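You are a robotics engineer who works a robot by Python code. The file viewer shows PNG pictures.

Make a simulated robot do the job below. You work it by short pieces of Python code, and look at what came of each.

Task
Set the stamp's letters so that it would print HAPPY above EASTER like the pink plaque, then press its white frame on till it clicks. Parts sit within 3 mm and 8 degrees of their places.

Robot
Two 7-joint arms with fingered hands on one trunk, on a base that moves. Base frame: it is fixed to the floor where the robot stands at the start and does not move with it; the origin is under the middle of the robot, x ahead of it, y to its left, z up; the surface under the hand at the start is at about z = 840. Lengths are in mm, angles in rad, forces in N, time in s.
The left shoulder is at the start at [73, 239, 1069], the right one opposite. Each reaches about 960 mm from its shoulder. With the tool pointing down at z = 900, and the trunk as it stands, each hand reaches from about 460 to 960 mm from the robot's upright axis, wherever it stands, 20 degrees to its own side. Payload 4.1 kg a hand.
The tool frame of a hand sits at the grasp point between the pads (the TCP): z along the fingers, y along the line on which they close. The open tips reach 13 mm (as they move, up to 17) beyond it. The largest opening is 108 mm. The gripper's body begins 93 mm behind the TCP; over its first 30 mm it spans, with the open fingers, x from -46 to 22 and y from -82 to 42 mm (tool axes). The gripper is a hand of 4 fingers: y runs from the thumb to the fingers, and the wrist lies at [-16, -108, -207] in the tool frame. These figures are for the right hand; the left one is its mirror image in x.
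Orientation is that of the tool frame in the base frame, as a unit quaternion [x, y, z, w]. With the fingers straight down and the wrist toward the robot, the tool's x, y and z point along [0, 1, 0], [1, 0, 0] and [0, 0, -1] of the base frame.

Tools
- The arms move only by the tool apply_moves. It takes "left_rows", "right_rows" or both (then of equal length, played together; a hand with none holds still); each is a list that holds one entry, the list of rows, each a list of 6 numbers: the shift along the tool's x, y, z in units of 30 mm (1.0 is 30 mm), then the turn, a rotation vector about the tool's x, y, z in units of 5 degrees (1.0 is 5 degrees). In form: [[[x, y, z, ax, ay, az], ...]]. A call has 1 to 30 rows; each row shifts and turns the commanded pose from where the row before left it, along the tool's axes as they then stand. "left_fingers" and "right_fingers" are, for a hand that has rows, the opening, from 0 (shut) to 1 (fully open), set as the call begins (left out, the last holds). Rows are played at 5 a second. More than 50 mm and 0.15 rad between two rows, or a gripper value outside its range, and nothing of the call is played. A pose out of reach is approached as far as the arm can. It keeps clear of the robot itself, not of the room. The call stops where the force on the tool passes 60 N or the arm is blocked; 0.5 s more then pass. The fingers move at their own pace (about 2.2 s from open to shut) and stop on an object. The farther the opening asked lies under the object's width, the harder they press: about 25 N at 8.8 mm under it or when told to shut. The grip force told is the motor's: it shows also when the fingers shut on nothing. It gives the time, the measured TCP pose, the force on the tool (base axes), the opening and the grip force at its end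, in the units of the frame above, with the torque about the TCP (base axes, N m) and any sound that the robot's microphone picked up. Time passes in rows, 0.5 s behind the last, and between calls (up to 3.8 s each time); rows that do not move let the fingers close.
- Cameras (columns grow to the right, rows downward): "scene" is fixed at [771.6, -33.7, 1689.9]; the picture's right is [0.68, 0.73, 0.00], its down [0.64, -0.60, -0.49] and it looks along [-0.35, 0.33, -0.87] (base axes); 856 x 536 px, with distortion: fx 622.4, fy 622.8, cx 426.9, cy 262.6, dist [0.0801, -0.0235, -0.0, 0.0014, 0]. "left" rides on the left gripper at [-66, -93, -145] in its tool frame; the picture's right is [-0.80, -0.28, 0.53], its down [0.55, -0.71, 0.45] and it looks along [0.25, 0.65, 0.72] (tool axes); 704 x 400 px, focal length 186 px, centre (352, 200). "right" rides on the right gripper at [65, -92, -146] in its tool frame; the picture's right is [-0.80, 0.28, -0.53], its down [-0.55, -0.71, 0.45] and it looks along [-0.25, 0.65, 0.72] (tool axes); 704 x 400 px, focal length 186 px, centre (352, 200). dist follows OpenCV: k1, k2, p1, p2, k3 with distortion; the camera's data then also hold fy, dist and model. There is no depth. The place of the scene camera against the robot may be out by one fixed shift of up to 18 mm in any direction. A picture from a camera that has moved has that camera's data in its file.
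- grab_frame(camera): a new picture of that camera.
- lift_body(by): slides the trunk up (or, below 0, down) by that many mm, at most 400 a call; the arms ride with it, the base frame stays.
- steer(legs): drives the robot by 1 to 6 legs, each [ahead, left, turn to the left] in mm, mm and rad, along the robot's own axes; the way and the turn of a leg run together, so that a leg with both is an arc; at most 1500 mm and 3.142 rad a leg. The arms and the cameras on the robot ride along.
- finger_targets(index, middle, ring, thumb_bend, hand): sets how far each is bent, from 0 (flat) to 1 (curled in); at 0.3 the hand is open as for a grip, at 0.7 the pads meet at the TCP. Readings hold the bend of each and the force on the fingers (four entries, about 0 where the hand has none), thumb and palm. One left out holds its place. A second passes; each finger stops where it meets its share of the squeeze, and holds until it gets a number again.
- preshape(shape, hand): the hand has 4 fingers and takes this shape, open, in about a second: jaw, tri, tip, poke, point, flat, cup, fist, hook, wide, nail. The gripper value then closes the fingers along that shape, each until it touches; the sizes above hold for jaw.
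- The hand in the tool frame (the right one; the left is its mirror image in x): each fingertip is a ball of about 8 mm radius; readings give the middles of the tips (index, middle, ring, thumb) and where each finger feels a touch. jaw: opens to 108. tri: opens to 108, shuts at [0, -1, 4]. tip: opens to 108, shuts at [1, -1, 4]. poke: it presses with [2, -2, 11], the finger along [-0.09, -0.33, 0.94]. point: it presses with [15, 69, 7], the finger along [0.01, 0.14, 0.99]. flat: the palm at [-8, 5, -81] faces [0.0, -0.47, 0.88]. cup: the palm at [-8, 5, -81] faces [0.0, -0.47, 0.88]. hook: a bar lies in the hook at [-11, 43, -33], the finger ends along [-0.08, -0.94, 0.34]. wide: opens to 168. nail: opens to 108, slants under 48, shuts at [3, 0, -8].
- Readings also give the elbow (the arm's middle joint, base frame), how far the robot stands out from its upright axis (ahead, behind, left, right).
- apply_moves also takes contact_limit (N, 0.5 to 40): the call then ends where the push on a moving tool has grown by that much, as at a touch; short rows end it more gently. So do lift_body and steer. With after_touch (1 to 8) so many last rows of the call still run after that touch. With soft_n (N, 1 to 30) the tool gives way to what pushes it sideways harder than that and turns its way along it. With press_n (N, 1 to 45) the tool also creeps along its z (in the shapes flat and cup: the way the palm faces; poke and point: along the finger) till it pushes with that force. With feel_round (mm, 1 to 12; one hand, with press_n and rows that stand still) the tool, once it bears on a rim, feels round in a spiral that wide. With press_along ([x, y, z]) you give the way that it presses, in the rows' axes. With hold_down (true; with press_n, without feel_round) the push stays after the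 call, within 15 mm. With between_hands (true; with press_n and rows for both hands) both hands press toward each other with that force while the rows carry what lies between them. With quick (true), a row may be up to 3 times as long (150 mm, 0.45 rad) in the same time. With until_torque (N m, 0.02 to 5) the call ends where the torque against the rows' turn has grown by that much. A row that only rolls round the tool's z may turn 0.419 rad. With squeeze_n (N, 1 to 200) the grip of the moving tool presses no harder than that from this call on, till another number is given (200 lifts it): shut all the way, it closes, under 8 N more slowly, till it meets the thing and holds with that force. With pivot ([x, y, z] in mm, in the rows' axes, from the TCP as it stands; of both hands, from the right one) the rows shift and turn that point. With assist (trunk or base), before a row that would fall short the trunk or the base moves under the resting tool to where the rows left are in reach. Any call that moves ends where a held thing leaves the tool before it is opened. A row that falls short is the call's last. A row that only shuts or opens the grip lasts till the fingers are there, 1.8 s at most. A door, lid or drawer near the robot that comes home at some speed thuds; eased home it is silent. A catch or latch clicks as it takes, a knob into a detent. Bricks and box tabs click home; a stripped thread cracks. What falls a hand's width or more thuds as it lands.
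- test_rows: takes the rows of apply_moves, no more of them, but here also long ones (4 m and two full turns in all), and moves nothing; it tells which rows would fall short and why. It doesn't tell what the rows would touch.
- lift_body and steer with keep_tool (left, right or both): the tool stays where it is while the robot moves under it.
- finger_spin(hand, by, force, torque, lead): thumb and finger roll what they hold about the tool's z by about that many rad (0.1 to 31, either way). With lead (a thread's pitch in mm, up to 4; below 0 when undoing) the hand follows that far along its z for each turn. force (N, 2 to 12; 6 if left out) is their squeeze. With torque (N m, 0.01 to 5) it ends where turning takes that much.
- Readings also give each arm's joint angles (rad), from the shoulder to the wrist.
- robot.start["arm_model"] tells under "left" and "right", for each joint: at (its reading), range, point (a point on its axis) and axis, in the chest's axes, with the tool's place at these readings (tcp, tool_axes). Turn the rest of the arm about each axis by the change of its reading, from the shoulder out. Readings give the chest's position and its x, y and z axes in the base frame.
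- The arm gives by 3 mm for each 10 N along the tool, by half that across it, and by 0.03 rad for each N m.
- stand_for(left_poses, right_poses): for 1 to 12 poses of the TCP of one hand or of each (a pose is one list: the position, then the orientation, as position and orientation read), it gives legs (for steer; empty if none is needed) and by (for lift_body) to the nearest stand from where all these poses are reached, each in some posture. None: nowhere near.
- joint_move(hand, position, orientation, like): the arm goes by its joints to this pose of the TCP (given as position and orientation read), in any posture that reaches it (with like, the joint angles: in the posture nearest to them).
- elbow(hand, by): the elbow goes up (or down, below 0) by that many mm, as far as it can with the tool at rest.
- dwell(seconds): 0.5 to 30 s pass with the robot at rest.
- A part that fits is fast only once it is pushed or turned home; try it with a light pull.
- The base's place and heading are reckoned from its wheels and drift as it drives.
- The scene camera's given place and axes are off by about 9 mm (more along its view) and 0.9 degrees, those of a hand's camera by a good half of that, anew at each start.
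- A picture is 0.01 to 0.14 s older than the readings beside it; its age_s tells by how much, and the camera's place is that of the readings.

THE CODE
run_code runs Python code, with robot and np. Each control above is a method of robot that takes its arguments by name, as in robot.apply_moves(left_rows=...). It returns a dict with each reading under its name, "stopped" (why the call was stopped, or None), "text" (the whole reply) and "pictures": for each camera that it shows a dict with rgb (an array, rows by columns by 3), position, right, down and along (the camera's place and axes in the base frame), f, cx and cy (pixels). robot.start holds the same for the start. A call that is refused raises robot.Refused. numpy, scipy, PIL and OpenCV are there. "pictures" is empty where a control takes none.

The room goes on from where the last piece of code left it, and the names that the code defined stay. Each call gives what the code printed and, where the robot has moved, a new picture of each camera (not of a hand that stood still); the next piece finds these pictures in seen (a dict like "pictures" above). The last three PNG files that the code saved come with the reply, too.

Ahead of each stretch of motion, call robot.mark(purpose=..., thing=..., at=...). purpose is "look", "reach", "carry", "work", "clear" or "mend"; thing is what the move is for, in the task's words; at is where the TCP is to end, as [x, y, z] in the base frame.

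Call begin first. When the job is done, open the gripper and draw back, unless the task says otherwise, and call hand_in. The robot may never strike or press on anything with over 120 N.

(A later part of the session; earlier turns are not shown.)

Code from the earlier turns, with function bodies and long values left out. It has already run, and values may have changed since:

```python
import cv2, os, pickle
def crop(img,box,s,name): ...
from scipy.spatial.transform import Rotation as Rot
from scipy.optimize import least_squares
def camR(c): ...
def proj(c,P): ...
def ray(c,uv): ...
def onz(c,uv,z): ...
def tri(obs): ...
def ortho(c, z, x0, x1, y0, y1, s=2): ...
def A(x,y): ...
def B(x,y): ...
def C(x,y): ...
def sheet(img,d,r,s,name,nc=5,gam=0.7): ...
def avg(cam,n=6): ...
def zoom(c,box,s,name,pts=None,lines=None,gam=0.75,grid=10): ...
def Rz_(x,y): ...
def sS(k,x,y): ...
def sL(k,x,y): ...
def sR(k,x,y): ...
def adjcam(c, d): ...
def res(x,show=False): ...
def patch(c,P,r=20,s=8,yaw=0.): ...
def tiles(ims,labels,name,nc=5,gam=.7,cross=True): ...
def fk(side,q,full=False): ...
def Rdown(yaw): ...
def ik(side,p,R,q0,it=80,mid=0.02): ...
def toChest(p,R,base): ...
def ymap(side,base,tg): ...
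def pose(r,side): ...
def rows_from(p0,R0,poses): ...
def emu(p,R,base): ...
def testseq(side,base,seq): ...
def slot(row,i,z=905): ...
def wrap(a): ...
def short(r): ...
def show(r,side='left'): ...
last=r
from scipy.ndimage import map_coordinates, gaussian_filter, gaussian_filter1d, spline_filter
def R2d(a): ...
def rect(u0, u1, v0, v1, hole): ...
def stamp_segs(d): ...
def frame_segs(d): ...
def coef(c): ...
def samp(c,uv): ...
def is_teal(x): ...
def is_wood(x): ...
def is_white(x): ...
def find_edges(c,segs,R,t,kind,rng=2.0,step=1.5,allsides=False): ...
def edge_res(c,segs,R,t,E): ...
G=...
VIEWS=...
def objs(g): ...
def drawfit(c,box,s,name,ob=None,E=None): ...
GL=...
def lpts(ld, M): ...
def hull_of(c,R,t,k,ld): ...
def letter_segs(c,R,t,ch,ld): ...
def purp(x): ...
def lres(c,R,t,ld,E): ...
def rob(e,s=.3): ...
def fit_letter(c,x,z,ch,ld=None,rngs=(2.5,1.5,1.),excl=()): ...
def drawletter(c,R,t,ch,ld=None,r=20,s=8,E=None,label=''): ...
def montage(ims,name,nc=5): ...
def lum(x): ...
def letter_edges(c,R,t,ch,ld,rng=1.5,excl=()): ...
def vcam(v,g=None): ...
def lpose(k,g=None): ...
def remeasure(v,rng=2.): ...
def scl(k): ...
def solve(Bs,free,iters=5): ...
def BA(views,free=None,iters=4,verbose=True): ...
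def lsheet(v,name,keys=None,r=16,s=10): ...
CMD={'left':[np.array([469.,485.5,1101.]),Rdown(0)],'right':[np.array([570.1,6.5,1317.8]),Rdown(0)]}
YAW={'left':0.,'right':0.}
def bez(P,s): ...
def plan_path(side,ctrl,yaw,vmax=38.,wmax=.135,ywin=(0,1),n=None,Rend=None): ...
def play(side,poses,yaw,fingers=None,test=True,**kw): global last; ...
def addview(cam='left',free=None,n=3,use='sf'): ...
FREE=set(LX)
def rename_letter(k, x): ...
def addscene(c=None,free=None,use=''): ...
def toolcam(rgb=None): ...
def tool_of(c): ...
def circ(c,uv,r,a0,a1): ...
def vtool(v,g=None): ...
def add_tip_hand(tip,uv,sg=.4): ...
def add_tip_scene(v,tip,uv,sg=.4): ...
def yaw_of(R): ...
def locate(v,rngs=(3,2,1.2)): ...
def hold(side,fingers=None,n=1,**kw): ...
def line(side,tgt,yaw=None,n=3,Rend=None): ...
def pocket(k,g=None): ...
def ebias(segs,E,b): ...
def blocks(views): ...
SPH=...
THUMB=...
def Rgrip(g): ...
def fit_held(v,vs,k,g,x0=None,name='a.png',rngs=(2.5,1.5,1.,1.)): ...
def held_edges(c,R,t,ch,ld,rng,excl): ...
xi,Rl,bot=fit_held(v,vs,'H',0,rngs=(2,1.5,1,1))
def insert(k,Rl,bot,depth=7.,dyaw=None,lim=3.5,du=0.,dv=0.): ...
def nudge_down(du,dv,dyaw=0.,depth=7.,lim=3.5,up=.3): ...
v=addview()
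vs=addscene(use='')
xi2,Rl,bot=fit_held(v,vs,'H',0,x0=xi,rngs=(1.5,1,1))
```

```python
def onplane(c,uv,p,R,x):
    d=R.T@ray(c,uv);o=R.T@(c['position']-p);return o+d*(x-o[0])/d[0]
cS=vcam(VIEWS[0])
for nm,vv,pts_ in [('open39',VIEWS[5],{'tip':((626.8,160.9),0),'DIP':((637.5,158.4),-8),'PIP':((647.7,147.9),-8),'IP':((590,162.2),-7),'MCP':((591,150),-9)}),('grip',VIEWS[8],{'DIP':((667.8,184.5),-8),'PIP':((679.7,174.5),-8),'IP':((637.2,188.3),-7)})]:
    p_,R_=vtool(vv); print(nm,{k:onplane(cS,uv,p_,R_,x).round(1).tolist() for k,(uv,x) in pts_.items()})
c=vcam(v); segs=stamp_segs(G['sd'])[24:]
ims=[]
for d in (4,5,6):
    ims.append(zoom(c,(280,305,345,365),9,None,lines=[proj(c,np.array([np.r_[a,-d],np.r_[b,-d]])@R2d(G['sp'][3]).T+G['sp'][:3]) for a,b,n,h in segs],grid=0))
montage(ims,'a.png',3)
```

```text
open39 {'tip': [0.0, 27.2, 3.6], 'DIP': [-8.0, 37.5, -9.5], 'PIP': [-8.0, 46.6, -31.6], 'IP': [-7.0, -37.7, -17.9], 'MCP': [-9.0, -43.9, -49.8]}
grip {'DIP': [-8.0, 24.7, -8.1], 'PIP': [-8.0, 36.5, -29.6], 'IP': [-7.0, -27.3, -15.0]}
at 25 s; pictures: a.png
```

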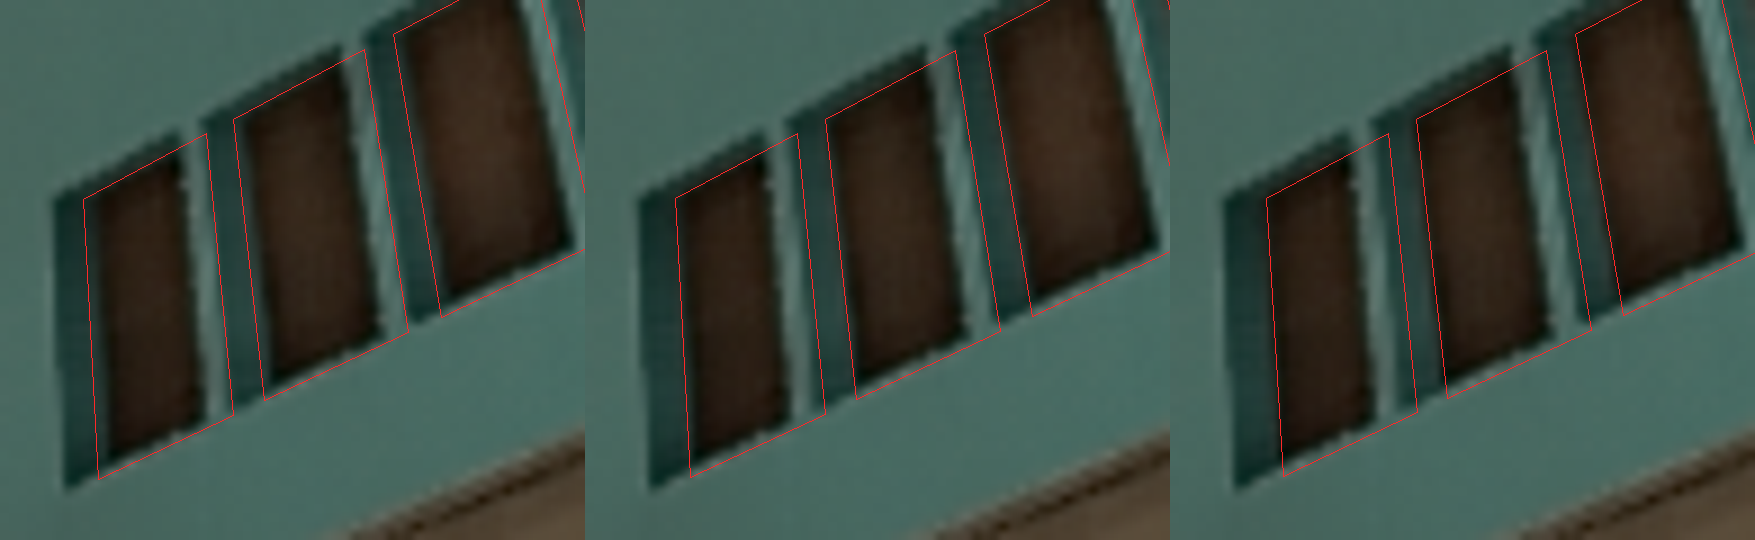

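```python
CMD['left'][0][2]=890.6
OFF=np.array([-1.2,-1.8,1.])
ZG=871.3
def release(k,w=.265,dy=-1.8):
    p0,R0=CMD['left']; robot.mark(purpose='clear',thing='letter '+k[0],at=[float(a) for a in p0+OFF])
    return play('left',[(p0+R0@[0,dy/2,0],R0),(p0+R0@[0,dy,0],R0)],YAW['left'],fingers=w,test=False)
def goto_letter(k,g,yaw=None,fingers=None,hov=22):
    x=G['x'+k]; yaw=np.radians(wrap(np.degrees(x[2])+g)) if yaw is None else yaw
    tgt=np.r_[x[:2],ZG+hov]-OFF; p0=CMD['left'][0]
    robot.mark(purpose='reach',thing='letter '+k[0],at=[float(x[0]),float(x[1]),ZG])
    return play('left',plan_path('left',[p0+[0,0,55],p0+[0,0,60],tgt+[0,0,55],tgt+[0,0,50],tgt],yaw,ywin=(.15,.9),vmax=36),yaw,fingers=fingers)
def look_letter(k,name='a.png'):
    v=addview(); p,R=locate(v)
    xh,E,md=fit_letter(vcam(v),G['x'+k],G['zl'][0],k[0],G['ld'],rngs=(2,1.2,1))
    print(k,'shift',(xh-G['x'+k]).round(2),len(E),round(md,2),'in tool',(R.T@(np.r_[xh[:2],G['zl']]-p)).round(2))
    drawletter(vcam(v),R2d(xh[2]),np.r_[xh[:2],G['zl']],k[0],G['ld'],r=30,s=8,E=E).save(name)
    return v,xh,(len(E)>30 and md<.3 and np.linalg.norm((xh-G['x'+k])[:2])<2.5)
def seat_check(keys,name='b.png',c=None):
    c=c or adjcam(avg('scene',4),G['S']); ims=[]; Rs=R2d(G['sp'][3])
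    for k in keys:
        t0=pocket(k)+[0,0,G['ld'][2]-5.3]; x=np.zeros(6)
        PR=lambda x:(Rs@Rot.from_rotvec(x[3:]).as_matrix(),t0+Rs@x[:3])
        for rng in(2,1.2,1):
            E=held_edges(c,*PR(x),k[0],G['ld'],rng,[]); 
            E=E[(E[:,0]==2)|((E[:,0]==0)&(E[:,3]>-.4))]
            x=least_squares(lambda y:np.r_[.5*rob(lres(c,*PR(y),G['ld'],E),.2*rng+.1),y/[.5,.5,3,.02,.02,.05]],x,x_scale=[1,1,1,.05,.05,.05]).x
        print(' seat',k,x[:3].round(2),np.degrees(x[3:]).round(1),len(E)); ims.append(drawletter(c,*PR(x),k[0],G['ld'],r=16,s=10,E=E,label=k))
    montage(ims,name,min(len(ims),6))
r=release('H')
r=goto_letter('E2',0)
v,xh,ok=look_letter('E2'); print(ok)
seat_check(['H'])
```

```text
t 27.1 rows 2 stop None | cmd [451.4 289.7 890.6] read-cmd [-2.8 -0.1  3. ] rot [-3. -0. -7.] F [0.8, 0.7, 0.6] w 27.5 g 0.1
   {"left joints allow a turn about the tool's z of": [4.538, -0.698]}
   tips [-0.4, 22.9, 4.9] [0.6, -22.8, 3.4] q [0.248, 0.981, -0.735, 2.325, 0.258, -1.44, 1.236]
t 30.1 rows 12 stop None | cmd [662.5 126.  892.3] read-cmd [-2.6 -2.7  2.1] rot [-1. 10. -1.] F [0.0, -0.6, -0.1] w 26.4 g 0.1
   {"left joints allow a turn about the tool's z of": [2.618, -1.396]}
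   tips [-0.6, 22.5, 5.5] [0.6, -22.8, 3.4] q [0.831, 0.387, -0.901, 1.508, 0.243, -1.677, 1.504]
tool [661.96 122.06 894.12] tool-cmd [-0.52 -3.98  1.82] rot [-0.5  7.  -3.2] d [ 0.45 -1.45 -1.09] [ 0.2  0.9 -0.4] {'s': 6, 'f': 151, 'xA2': 49, 'xE2': 54}
E2 shift [-0.05 -0.03  0.02] 53 0.21 in tool [ 2.15  0.64 20.83]
True
 seat H [0.13 0.15 0.98] [ 0.1 -0.  -0.2] 24
at 30 s; pictures: scene, left, a.png, b.png
```

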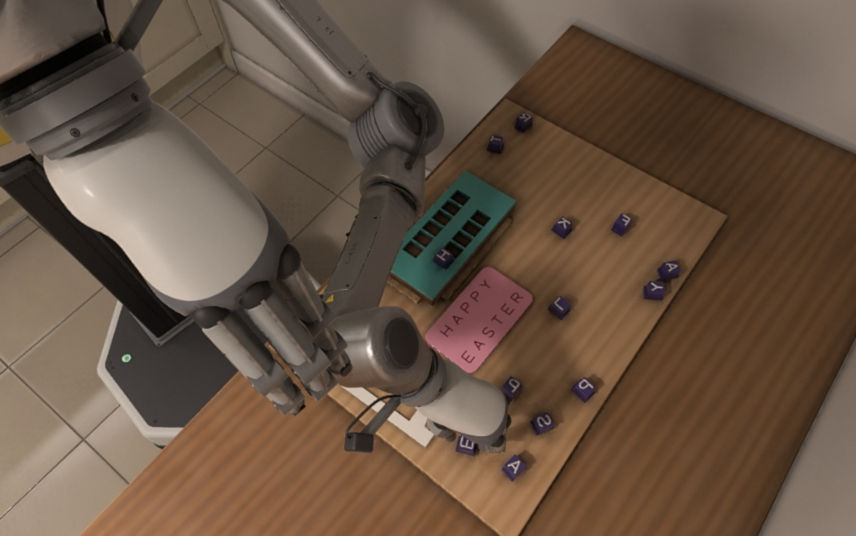

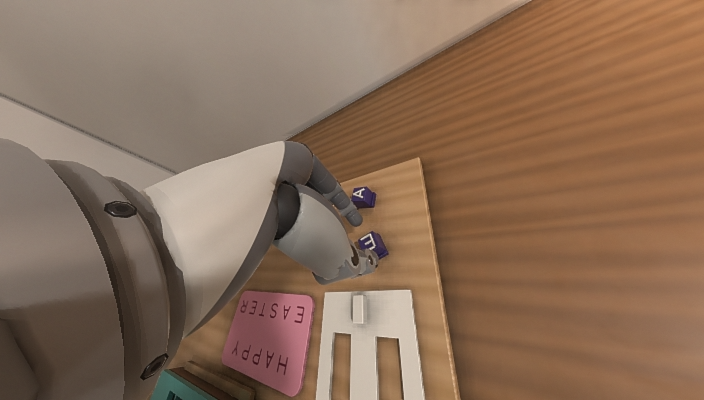

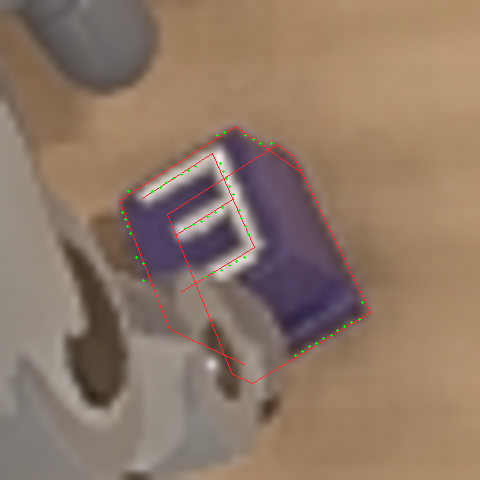

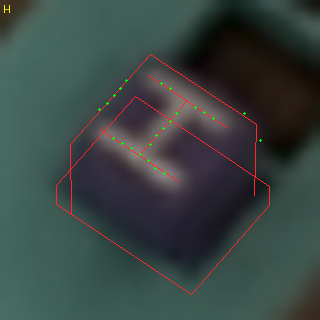

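```python
def grasp(k,v,xh,g,zg=None,dy=0.):
    p,R=vtool(v); p0,R0=CMD['left']; zg=ZG if zg is None else zg
    xl=G['x'+k] if np.linalg.norm((xh-G['x'+k])[:2])>2.5 else (xh+G['x'+k])/2
    dyaw=np.radians(wrap(np.degrees(xl[2]+np.radians(g)-yaw_of(R))))
    e=np.r_[xh[:2],zg]+R@[-.2,dy,0]-p; R1=R2d(dyaw)@R0
    ps=[(p0+e*[.8,.8,.3],R2d(dyaw*.8)@R0),(p0+e*[1,1,.75],R1),(p0+e,R1)]
    r=play('left',ps,YAW['left']+dyaw,contact_limit=5)
    if r['stopped']: return False
    r=hold('left',0.,squeeze_n=8); print(r['left_finger forces'])
    return 11<r['left_gripper_width']<19 and r['left_grip_force']>5
def carry(k,g,hov=5.,off=(-1.3,-2.2,1.2)):
    FREE.discard(k); pk=pocket(k); ys=G['sp'][3]+np.radians(g)
    tgt=pk+[0,0,18.5+hov]-np.array(off)-Rdown(ys)@[.8,-1.8,0]; p0=CMD['left'][0]
    robot.mark(purpose='carry',thing='letter '+k[0],at=[float(pk[0]),float(pk[1]),892.])
    top=np.r_[tgt[:2],965]
    return play('left',plan_path('left',[p0+[0,0,70],p0+[0,0,85],top,top,top-[0,0,20],tgt],ys,ywin=(.12,.8),vmax=36),ys)
def look_held(k,g,**kw):
    v=addview(); p,R=locate(v); vs=addscene(use=''); kw.setdefault('rngs',(2,1.5,1,1))
    return fit_held(v,vs,k,g,**kw)
if grasp('E2',v,xh,0):
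    r=carry('E2',0); xi,Rl,bot=look_held('E2',0)
```

```text
t 31.5 rows 3 stop None | cmd [661.9 128.  869.5] read-cmd [-2.2 -2.8  0.8] rot [-6.  1. -5.] F [-0.3, 0.0, 0.3] w 26.4 g 0.2
   {"left joints allow a turn about the tool's z of": [2.618, -1.396]}
   tips [-0.6, 22.5, 5.5] [0.6, -22.8, 3.4] q [0.812, 0.391, -0.929, 1.477, 0.23, -1.627, 1.534]
t 32.8 rows 1 stop None | cmd [661.9 128.  869.5] read-cmd [-2.2 -2.7  1. ] rot [-6.  1. -5.] F [0.4, -0.7, -0.3] w 14.7 g 8.1
   {"left joints allow a turn about the tool's z of": [2.618, -1.396]}
   tips [-1.6, 13.5, 4.1] [0.5, -16.7, 3.4] q [0.812, 0.391, -0.929, 1.477, 0.23, -1.627, 1.534]
[8.5, 0.1, 0.1, 0.0, 8.5, 0.0]
t 36.6 rows 13 stop None | cmd [407.4 271.4 900.1] read-cmd [-1.5 -1.6  3.1] rot [-0.  3.  4.] F [-1.2, 0.1, -1.3] w 13.0 g 8.1
   {"left joints allow a turn about the tool's z of": [4.712, -0.524]}
   tips [-1.6, 13.5, 4.1] [-0.2, -17.1, 4.3] q [0.192, 0.946, -0.756, 2.452, 0.178, -1.562, 1.26]
tool [407.17 267.39 902.6 ] tool-cmd [-0.22 -4.03  2.52] rot [-0.6  0.7  3.1] d [ 0.82 -1.76 -0.08] [-0.8 -0.2 -0.5] {'s': 160, 'f': 278, 'xP1': 14, 'xP2': 19, 'xR': 46, 'xA2': 25, 'xS': 25, 'xE1': 57, 'xT': 59}
in tool [-0.82 -0.49 -2.78] [-0.3  2.9 -1.1] +- [0.22 0.18 0.31] [1.2 1.2 1.5] [46, 24]
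foot - pocket (u,v,z) [ 2.21 -2.52  6.5 ] rot [ 2.9 -0.3  1.3]
at 37 s; pictures: scene, left, a.png
```

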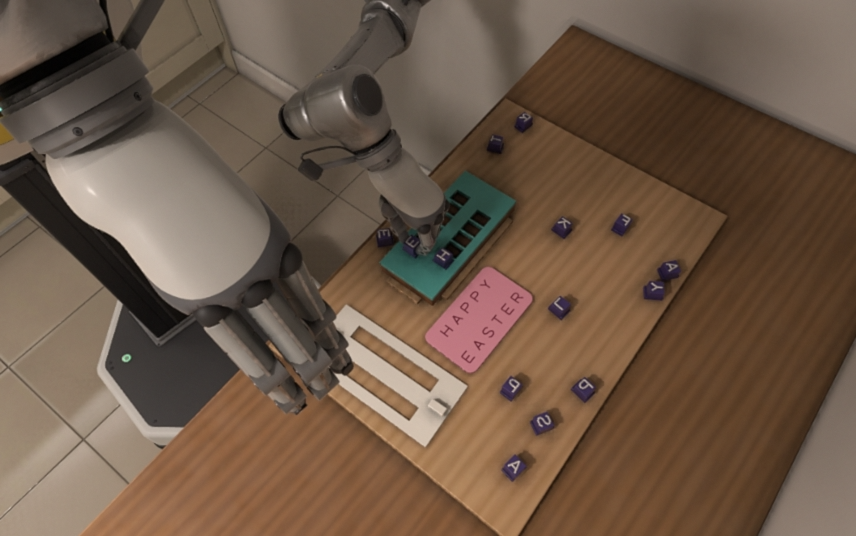

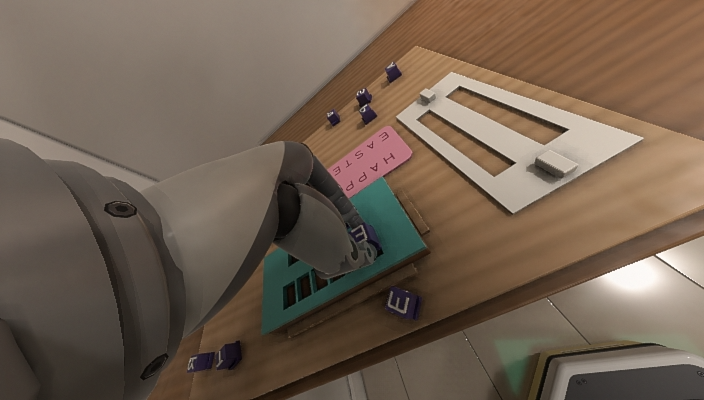

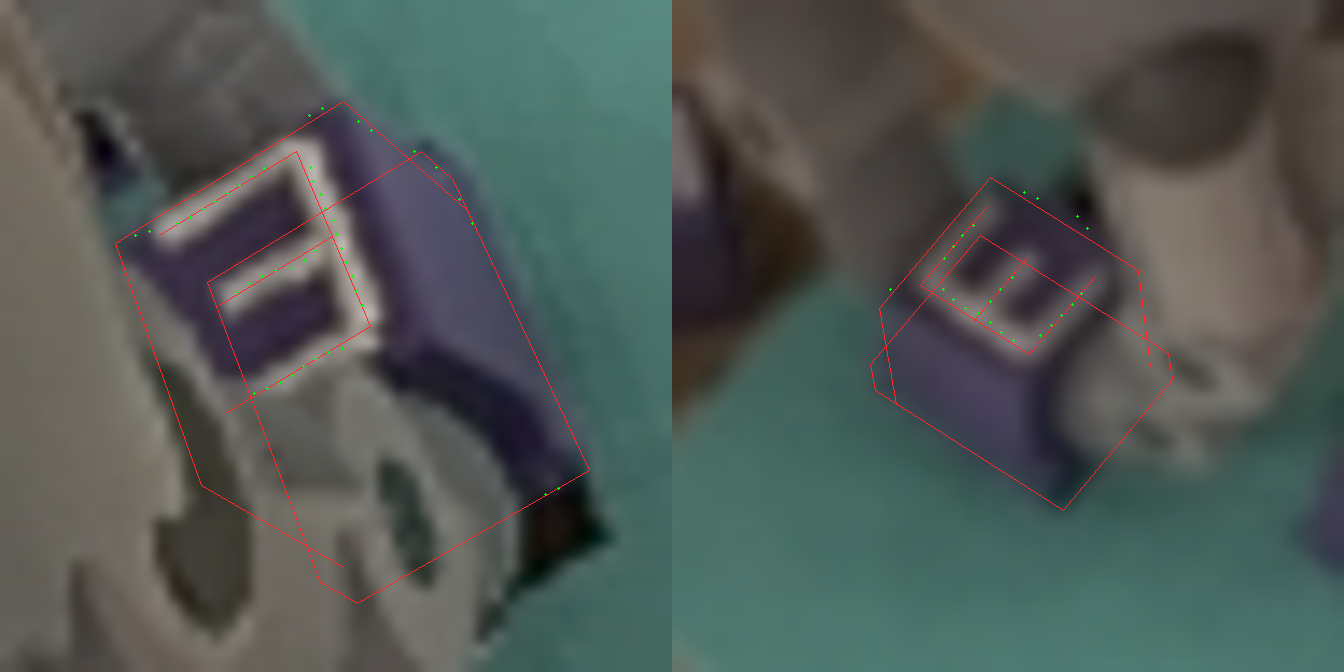

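```python
def held_edges(c,R,t,ch,ld,rng,excl):
    out=[];ts=np.arange(-rng-2,rng+2.001,.25); hs=[hull_of(c,R,t,k,ld) for k in(0,1)]
    for a,b in letter_segs(c,R,t,ch,ld):
        k=int(a[0]); ua,ub=proj(c,lpts(ld,np.array([a,b]))@R.T+t); ln=np.linalg.norm(ub-ua)
        m=max(int(ln),1); f=(np.arange(m)+.5)/m; tr=1.0 if ch!='S' or k<2 else 0; f=f[(f*ln>tr)&((1-f)*ln>tr)]
        if len(f)==0: continue
        M=a+f[:,None]*(b-a); uv=proj(c,lpts(ld,M)@R.T+t); d=(ub-ua)/ln; n=np.array([-d[1],d[0]])
        if k<2 and n@(uv[0]-hs[k][:,0].mean(0))<0: n=-n
        q=uv[:,None]+ts[None,:,None]*n; pr=(samp(c,q)*2+samp(c,q+.7*d)+samp(c,q-.7*d))/4; Y=lum(pr); Pp=purp(pr)
        if k<2:
            D=lambda x:gaussian_filter1d(x,1.3,axis=1,order=1)*4
            g=np.sqrt(D(Y)**2+.6*D(pr[...,2]-Y)**2+.6*D(pr[...,0]-Y)**2)
        else: g=gaussian_filter1d(Y,2.0,axis=1)
        for i in range(len(f)):
            pt=(float(uv[i,0]),float(uv[i,1]))
            if any(cv2.pointPolygonTest(e,pt,True)>-1.2 for e in excl): continue
            if k<2 and cv2.pointPolygonTest(hs[1-k],pt,True)>(.3 if k==0 else 0.15): continue
            js=[j for j in range(8,len(ts)-8) if g[i,j]>g[i,j-1] and g[i,j]>=g[i,j+1]]
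            if k<2: js=[j for j in js if g[i,j]>6 and Pp[i,j-5]>5 and pr[i,j-7,0]>pr[i,j-7,1]-4 and 18<Y[i,j-4]<100 and Pp[i,j+7]<.7*Pp[i,j-6]]
            else: js=[j for j in js if g[i,j]-max(g[i,j-7],g[i,j+7])>8 and max(Pp[i,j-8],Pp[i,j+8])>2]
            if not js: continue
            j=max(js,key=lambda j:g[i,j]*np.exp(-(ts[j]/rng)**2))
            off=ts[j]+.125*(g[i,j-1]-g[i,j+1])/(g[i,j-1]-2*g[i,j]+g[i,j+1])
            out.append((*M[i],*(uv[i]+off*n),*n))
    return np.array(out).reshape(-1,8)
def fit_held(v,vs,k,g,x0=None,name='a.png',rngs=(2,1.5,1.,1.),tilt=.025):
    p,R=vtool(v); tips=[np.array(last['left_fingertips'][i]) for i in(0,3)]
    cams=[vcam(v)];ex=[[THUMB]]; mid=(tips[0]+tips[1])/2
    if vs is not None:
        c=vcam(vs); e=[]
        for tp,sg in zip(tips,(1,-1)):
            if (R.T@(c['position']-p))[1]*sg>0:
                e.append(cv2.convexHull(proj(c,np.r_[tp+SPH*7.2,tp+[0,sg*14,-14]+SPH*9]@R.T+p).astype(np.float32)))
        cams.append(c);ex.append(e)
    xp=np.r_[mid[0],mid[1]+1.1,-2.6,0,0,0]; x=xp.copy() if x0 is None else np.array(x0)
    def PR(x): return R@Rot.from_rotvec(x[3:]).as_matrix()@Rgrip(g),p+R@x[:3]
    for rng in rngs:
        Es=[held_edges(c,*PR(x),k[0],G['ld'],rng,e) for c,e in zip(cams,ex)]
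        f=lambda y:np.concatenate([.5*rob(lres(c,*PR(y),G['ld'],E),.2*rng+.1) for c,E in zip(cams,Es)]+[(y-xp)/[2,.8,1.,tilt,tilt,.035]])
        o=least_squares(f,x,x_scale=[1,1,1,.05,.05,.05]);x=o.x
    sd=np.sqrt(np.diag(np.linalg.inv(o.jac.T@o.jac)))
    Rl,tl=PR(x); bot=tl+Rl@[0,0,-G['ld'][2]]
    print('in tool',x[:3].round(2),np.degrees(x[3:]).round(1),'+-',sd[:3].round(2),np.degrees(sd[3:]).round(1),[len(E) for E in Es])
    Rs=R2d(G['sp'][3]); print('foot - pocket (u,v,z)',(Rs.T@(bot-pocket(k))).round(2),'rot',np.degrees(Rot.from_matrix(Rs.T@Rl).as_rotvec()).round(1))
    montage([drawletter(c,Rl,tl,k[0],G['ld'],r=24,s=12,E=E) for c,E in zip(cams,Es)],name,2)
    return x,Rl,bot
v,vs=VIEWS[-2:]
xi,Rl,bot=fit_held(v,vs,'E2',0)
drawfit(vcam(v),(250,170,450,345),7,'b.png')
```

```text
in tool [-1.   -0.47 -2.85] [-0.6  1.   0.8] +- [0.19 0.16 0.28] [0.8 0.6 1. ] [63, 41]
foot - pocket (u,v,z) [ 2.33 -3.41  6.55] rot [ 1.  -0.5 -0.7]
at 37 s; pictures: a.png, b.png
```

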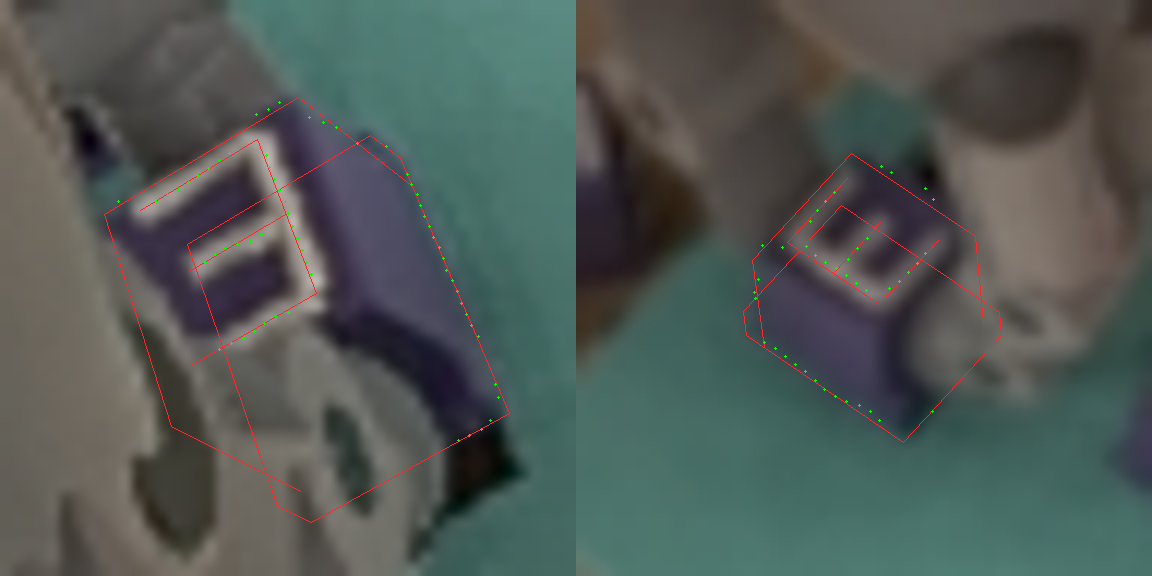

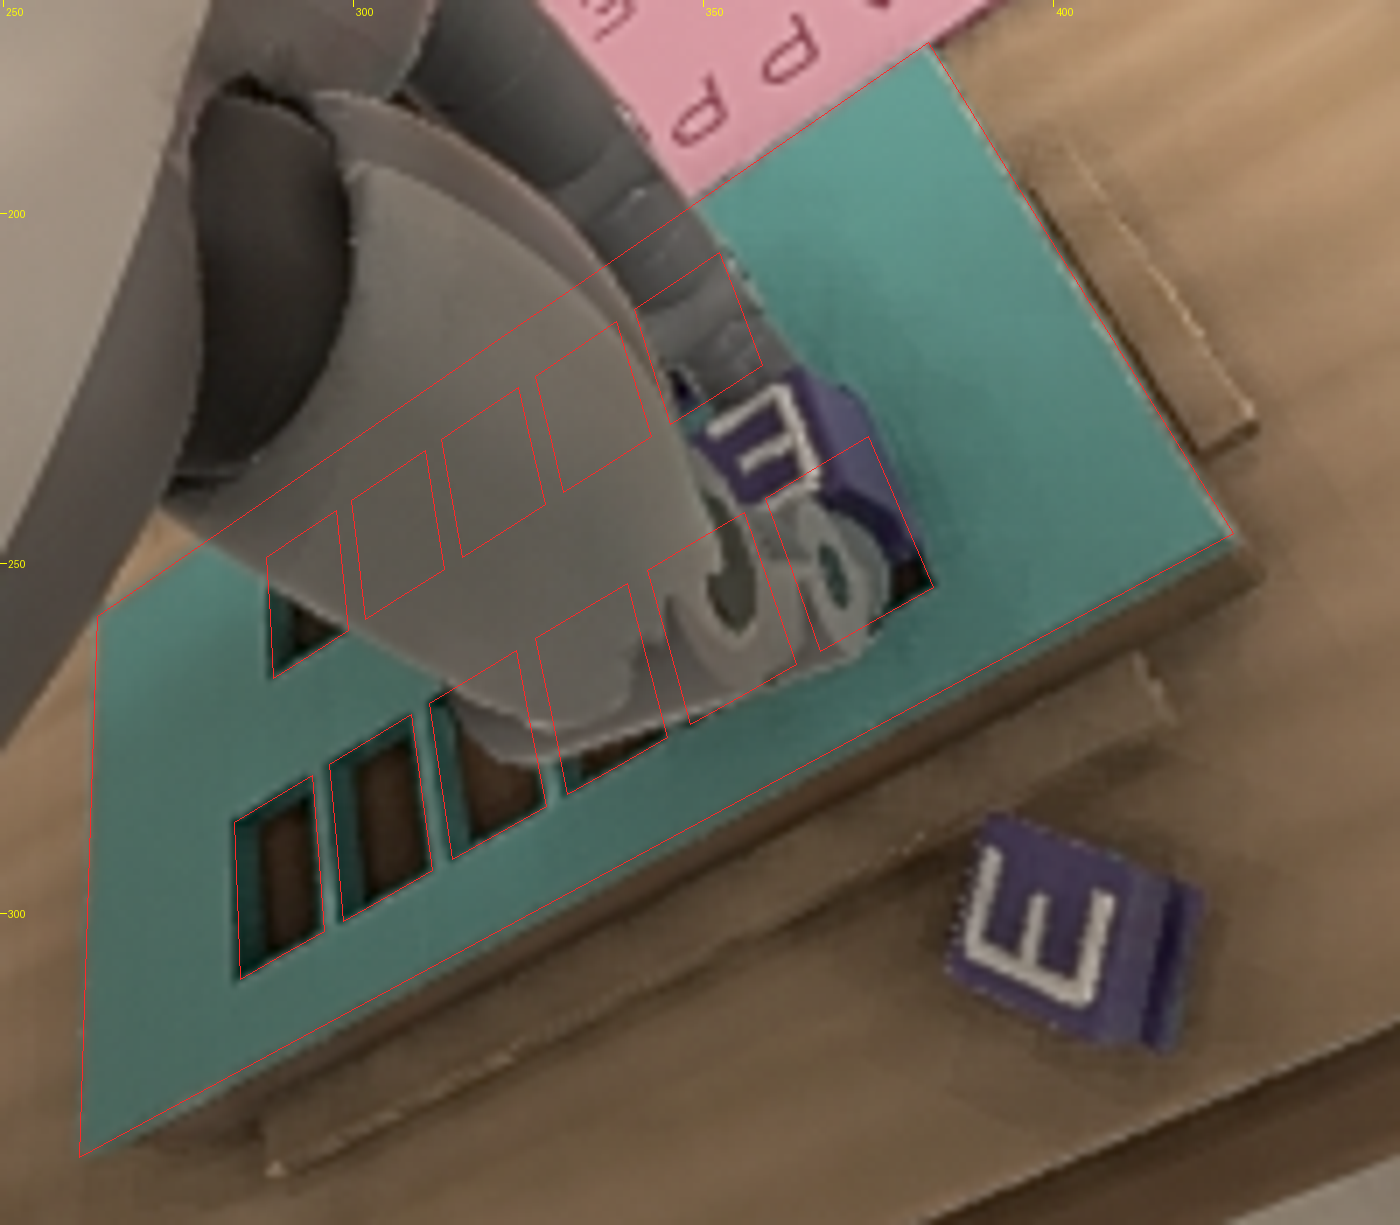

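```python
def approach(k,Rl,bot,h=1.6,du=0.,dv=0.):
    Rs=R2d(G['sp'][3]); e=pocket(k)+Rs@[du,dv,h]-bot; p0,R0=CMD['left']
    dy=-Rot.from_matrix(Rs.T@Rl).as_rotvec()[2]*.8
    n=max(2,int(np.ceil(-e[2]/9))); ps=[(p0+e*[1,1,i/n],R2d(dy)@R0) for i in range(1,n+1)]
    return play('left',ps,YAW['left']+dy,test=False)
def insert(k,Rl,bot,depth=6.5,lim=3.5,du=0.,dv=0.,ky=.6):
    Rs=R2d(G['sp'][3]); e=pocket(k)+Rs@[du,dv,0]-bot; p0,R0=CMD['left']; h=-e[2]
    dy=-Rot.from_matrix(Rs.T@Rl).as_rotvec()[2]*ky; R1=R2d(dy)@R0
    ps=[(p0+np.r_[e[:2],-max(h-1.2,0)],R1)]; h2=min(h,1.2); m=int(np.ceil((depth+h2)/1.5))
    for i in range(1,m+1): ps.append((p0+np.r_[e[:2],-(h-h2)-(depth+h2)*i/m],R1))
    r=play('left',ps,YAW['left']+dy,contact_limit=lim,test=False)
    if r['stopped']: CMD['left'][0][:2]=ps[-1][0][:2]
    return r
def depth_check(k,xi,zoff):
    v=addview(); p,R=locate(v); CMD['left'][0][2]=p[2]-zoff if last['stopped'] else CMD['left'][0][2]
    b=p+R@(xi[:3]+Rot.from_rotvec(xi[3:]).apply([0,0,G['ld'][2]])); d=R2d(G['sp'][3]).T@(b-pocket(k)); print('foot by tool',d.round(2)); return v,d
r=approach('E2',Rl,bot)
xi,Rl,bot=look_held('E2',0,x0=xi,rngs=(1.2,1,1))
```

```text
t 37.5 rows 2 stop None | cmd [404.6 274.5 895.1] read-cmd [-2.7 -2.   3.1] rot [0. 0. 2.] F [-0.3, -0.4, 0.4] w 13.0 g 8.4
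   {"left joints allow a turn about the tool's z of": [4.887, -0.524]}
   tips [-1.6, 13.5, 4.1] [-0.2, -17.1, 4.3] q [0.173, 0.949, -0.754, 2.447, 0.164, -1.548, 1.265]
tool [404.38 270.97 897.25] tool-cmd [-0.21 -3.5   2.13] rot [-1.7  2.1  2.9] d [-0.49 -0.63 -0.59] [ 0.6 -0.6  0.1] {'s': 139, 'f': 283, 'xP1': 17, 'xP2': 19, 'xR': 47, 'xA2': 27, 'xS': 23, 'xE1': 62, 'xT': 61}
in tool [-1.07 -0.47 -2.85] [-0.8  0.8  0.2] +- [0.19 0.18 0.3 ] [1.  0.6 0.9] [65, 39]
foot - pocket (u,v,z) [0.14 0.36 1.2 ] rot [ 0.7 -0.6  0.5]
at 37 s; pictures: scene, left, a.png
```

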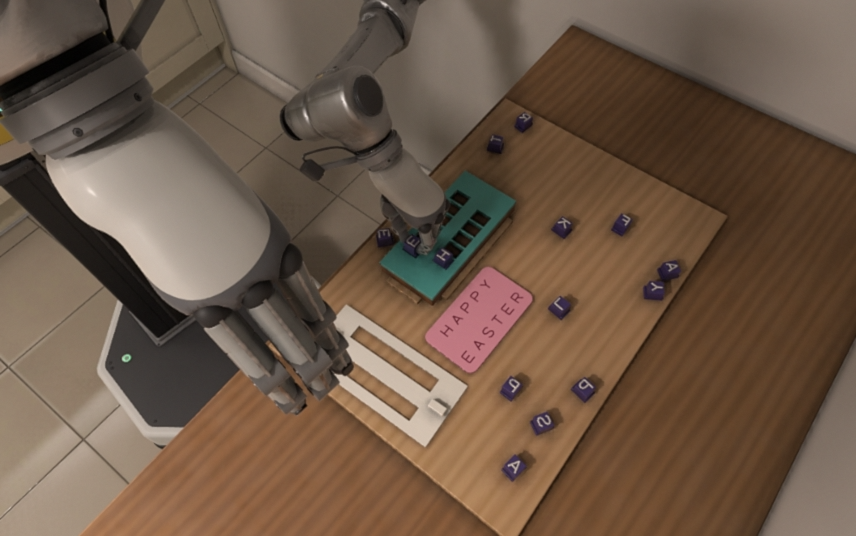

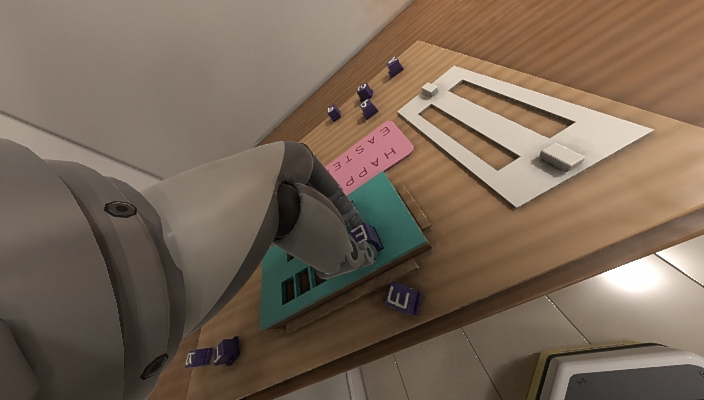

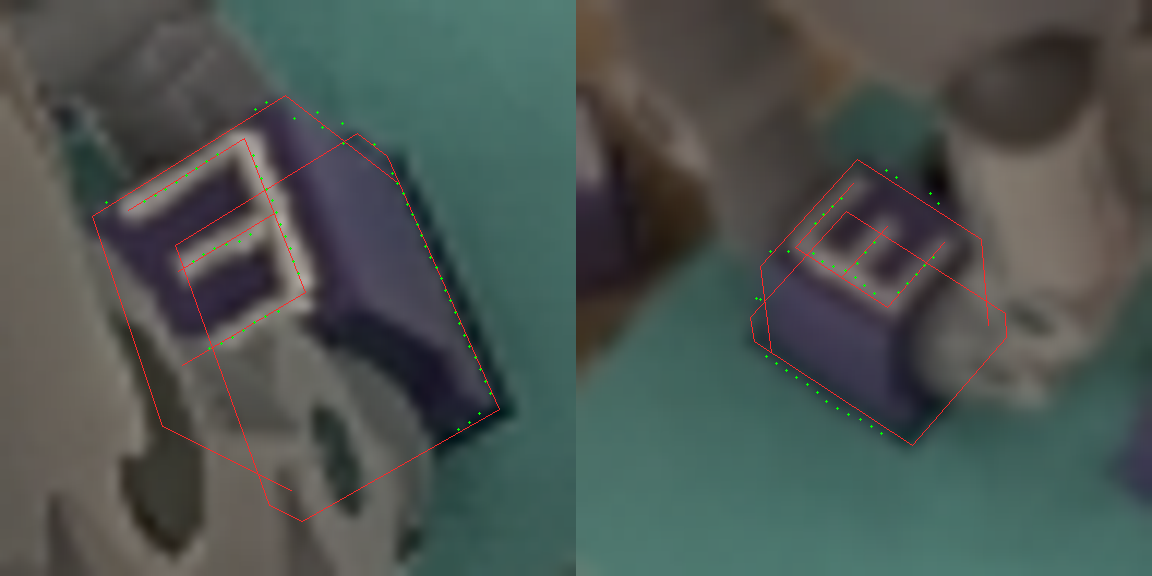

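```python
zoff=vtool(VIEWS[-2])[0][2]-CMD['left'][0][2]
r=insert('E2',Rl,bot,depth=6)
v,d=depth_check('E2',xi,zoff)
```

```text
t 39.3 rows 6 stop stopped in row 6 (left hand): the force on the tool changed by as much as was asked; the commanded pose now lies on the row's line, as far along as the tool got | cmd [404.5 274.1 887.9] read-cmd [-2.1 -1.6  5.9] rot [-0.  3. -0.] F [-0.6, -0.1, 1.1] w 11.6 g 7.9
   {"left joints allow a turn about the tool's z of": [5.236, -0.524], 'stopped in row 6 (left hand)': "the force on the tool changed by as much as was asked; the commanded pose now lies on the row's line, as far along as the tool got"}
   tips [-0.6, 15.4, 4.5] [-0.1, -15.9, 3.3] q [0.175, 0.96, -0.768, 2.438, 0.164, -1.525, 1.271]
tool [404.52 270.54 892.65] tool-cmd [ 0.01 -3.55 -1.15] rot [-3.1  2.4 -0.8] d [-0.41 -0.2  -0.68] [-0.   0.4  0.9] {'s': 129, 'f': 286, 'xP1': 17, 'xP2': 21, 'xR': 48, 'xA2': 27, 'xS': 24, 'xE1': 66, 'xT': 64}
foot by tool [ 0.2 -0.1 -3.4]
at 39 s; pictures: scene, left
```

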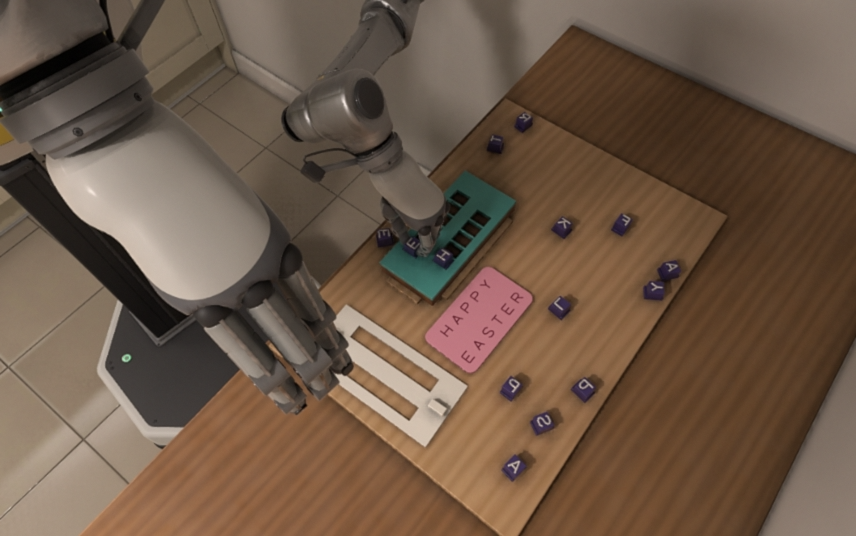

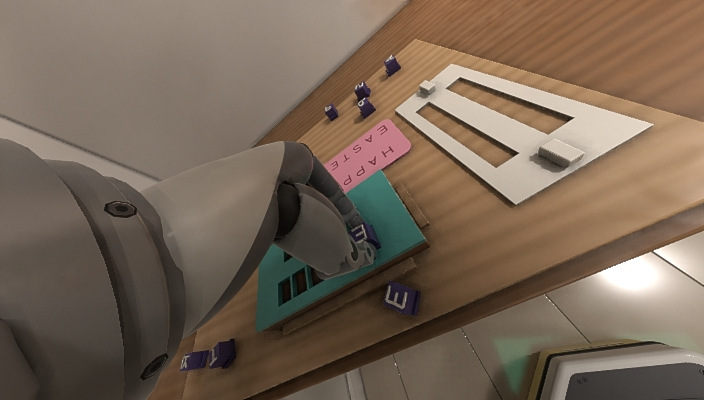

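```python
OFF=np.array([-.5,-3.6,1.9])
r=release('E2',w=.245,dy=-.8)
r=goto_letter('A2',0)
v,xh,ok=look_letter('A2'); print(ok)
seat_check(['H','E2'])
```

```text
t 41.0 rows 2 stop None | cmd [403.7 274.  890.5] read-cmd [-1.5 -1.3  2.5] rot [-0.  3. -0.] F [-0.6, -0.2, 0.2] w 27.7 g 0.1
   {"left joints allow a turn about the tool's z of": [5.236, -0.524]}
   tips [-0.6, 20.7, 4.7] [0.4, -21.0, 3.0] q [0.173, 0.96, -0.766, 2.44, 0.162, -1.525, 1.271]
t 44.6 rows 15 stop None | cmd [723.1 151.  891.4] read-cmd [ 2.5 -2.6  1.2] rot [-8.  0.  1.] F [-0.4, 0.2, 0.3] w 27.3 g 0.0
   {"left joints allow a turn about the tool's z of": [2.967, 0.0]}
   tips [-0.6, 20.7, 4.7] [0.4, -21.0, 3.0] q [1.244, 0.044, -0.97, 0.429, 0.532, -1.712, 2.128]
tool [727.58 146.89 892.42] tool-cmd [ 4.47 -4.11  1.02] rot [-5.5  2.4 -0.5] d [ 0.96 -0.3  -1.21] [-0.8 -0.5  0.7] {'s': 0, 'f': 220, 'xA2': 45, 'xA1': 18, 'xY': 15}
A2 shift [-0.33  0.21  0.01] 44 0.11 in tool [ 5.28  0.67 19.13]
True
 seat H [-0.01  0.03  0.88] [-0.   0.1 -0.5] 35
 seat E2 [0.37 0.35 0.53] [ 0.2  0.1 -0.2] 33
at 45 s; pictures: scene, left, a.png, b.png
```

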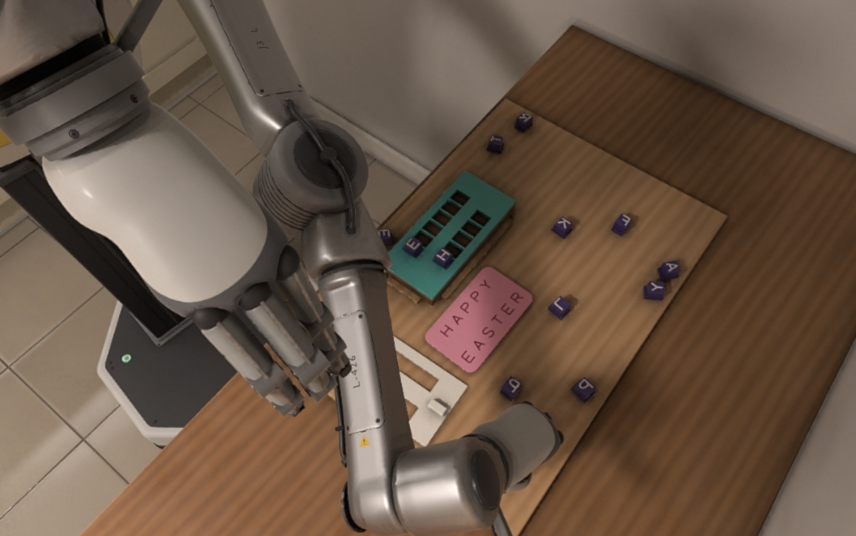

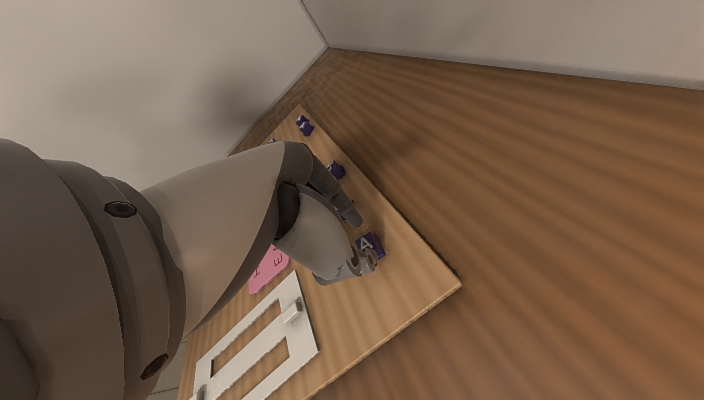

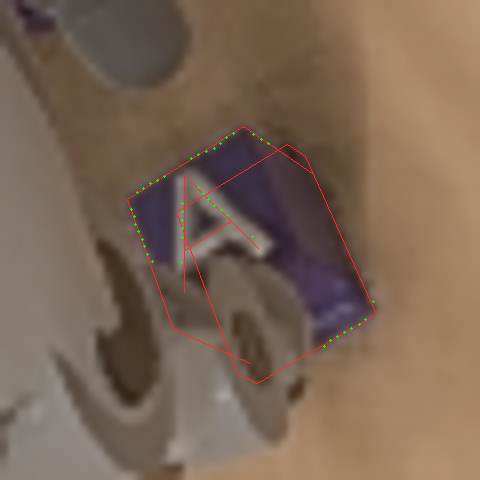

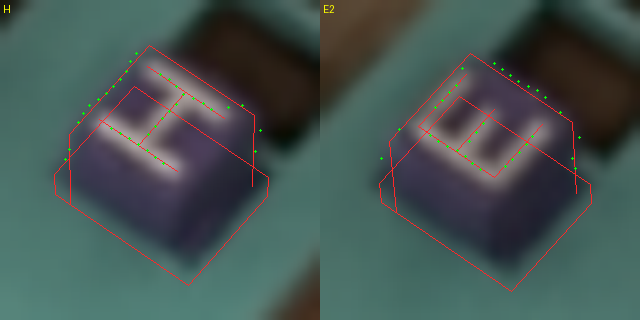

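```python
if grasp('A2',v,xh,0):
    r=carry('A2',0,hov=22,off=(-.3,-3.7,2.2)); xi,Rl,bot=look_held('A2',0)
```

```text
t 46.1 rows 3 stop None | cmd [718.  151.7 870.3] read-cmd [ 1.8 -4.   1.5] rot [-2.  2. -1.] F [-0.4, 0.2, 0.1] w 27.3 g 0.0
   {"left joints allow a turn about the tool's z of": [0.0, 0.0]}
   tips [-0.6, 20.7, 4.7] [0.4, -21.0, 3.0] q [1.243, 0.009, -1.038, 0.344, 0.586, -1.644, 2.136]
t 47.5 rows 1 stop None | cmd [718.  151.7 870.3] read-cmd [ 1.7 -3.9  1.5] rot [-2.  2. -1.] F [0.1, 0.9, 0.0] w 15.2 g 7.6
   {"left joints allow a turn about the tool's z of": [0.0, 0.0]}
   tips [-0.5, 13.3, 5.1] [0.1, -17.2, 2.9] q [1.243, 0.009, -1.038, 0.346, 0.586, -1.644, 2.136]
[7.3, 0.0, 0.1, 0.1, 7.4, 0.0]
t 51.3 rows 16 stop None | cmd [403.  296.5 916.1] read-cmd [-2.5 -1.2  4.1] rot [-4.  1. -2.] F [-0.4, -0.3, -0.1] w 15.7 g 7.9
   {"left joints allow a turn about the tool's z of": [4.712, -0.524]}
   tips [-0.9, 13.7, 4.4] [0.1, -17.2, 2.9] q [0.073, 0.855, -0.524, 2.484, 0.225, -1.602, 1.058]
tool [402.68 293.12 918.8 ] tool-cmd [-0.27 -3.41  2.72] rot [-3.6  0.9 -1.5] d [ 0.1  -0.53 -0.37] [-0.3 -1.5 -0. ] {'s': 169, 'f': 283, 'xP1': 16, 'xP2': 17, 'xR': 51, 'xL': 19, 'xS': 27, 'xE1': 54, 'xT': 53}
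in tool [-1.25 -1.23 -3.46] [0.7 0.4 0.1] +- [0.23 0.3  0.43] [1.1 0.6 0.9] [64, 38]
foot - pocket (u,v,z) [ 0.34 -1.7  23.36] rot [ 0.2  0.8 -0.2]
at 51 s; pictures: scene, left, a.png
```

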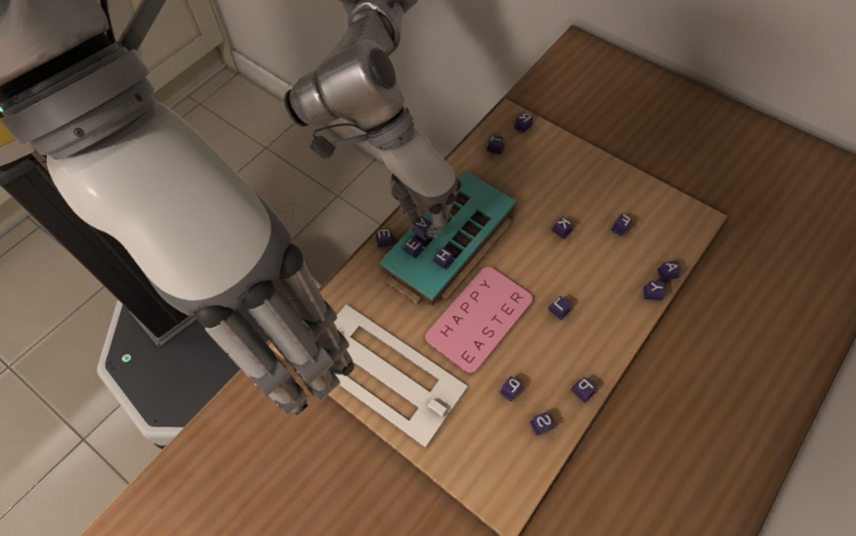

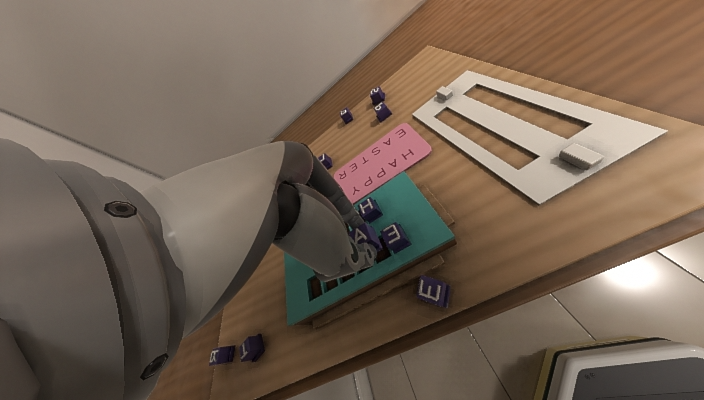

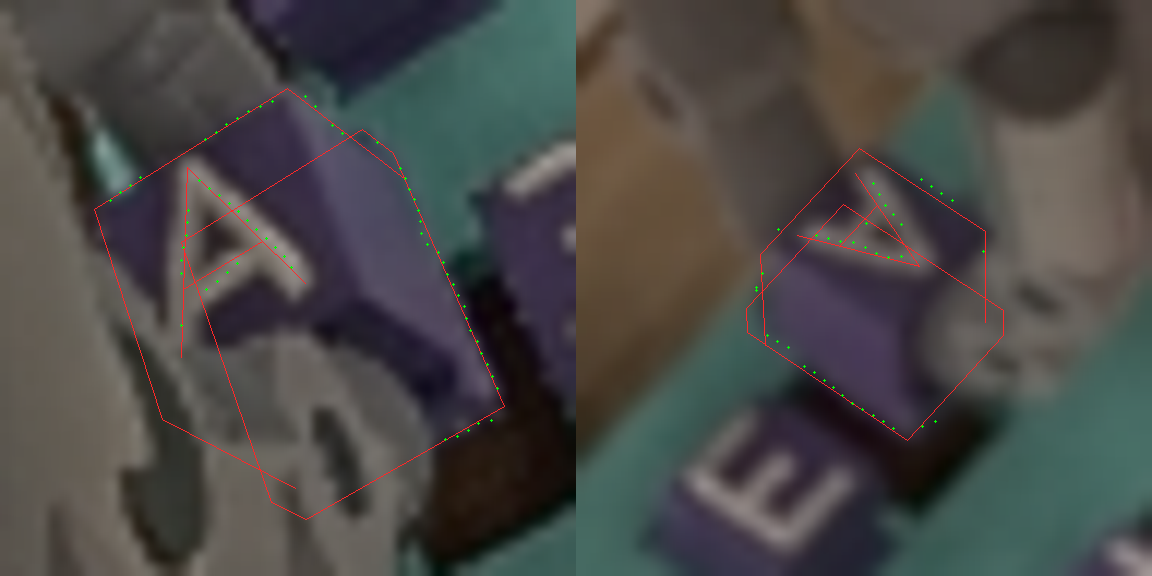

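```python
GL['A']=[[(-1,-1),(0,1),(1,-1)],[(-.7,-.4),(.7,-.4)]]
def by_tool(k,g,xi):
    v=addview(); p,R=locate(v); Rl=R@Rot.from_rotvec(xi[3:]).as_matrix()@Rgrip(g); tl=p+R@xi[:3]; bot=tl+Rl@[0,0,-G['ld'][2]]
    Rs=R2d(G['sp'][3]); print('by tool: foot - pocket',(Rs.T@(bot-pocket(k))).round(2),'rot',np.degrees(Rot.from_matrix(Rs.T@Rl).as_rotvec()).round(1))
    vs=addscene(use=''); montage([drawletter(c,Rl,tl,k[0],G['ld'],r=24,s=12) for c in(vcam(v),vcam(vs))],'b.png',2)
    return v,Rl,bot
r=approach('A2',Rl,bot)
v,Rl,bot=by_tool('A2',0,xi)
```

```text
t 52.3 rows 3 stop None | cmd [402.4 298.2 894.3] read-cmd [-1.9 -1.3  2.7] rot [-3. -0. -3.] F [-0.1, 0.8, 0.8] w 15.7 g 8.6
   {"left joints allow a turn about the tool's z of": [4.712, -0.524]}
   tips [-0.9, 13.7, 4.4] [0.1, -17.2, 2.9] q [0.038, 0.841, -0.541, 2.44, 0.182, -1.543, 1.049]
tool [402.31 294.21 897.19] tool-cmd [-0.06 -3.95  2.87] rot [-3.8  1.  -3.3] d [ 0.5  -0.36 -0.37] [-0.1  0.1  1.6] {'s': 140, 'f': 297, 'xP1': 20, 'xP2': 20, 'xR': 52, 'xL': 21, 'xS': 26, 'xE1': 48, 'xT': 66}
by tool: foot - pocket [ 0.13 -0.57  1.75] rot [ 0.2  0.8 -0.1]
at 52 s; pictures: scene, left, b.png
```

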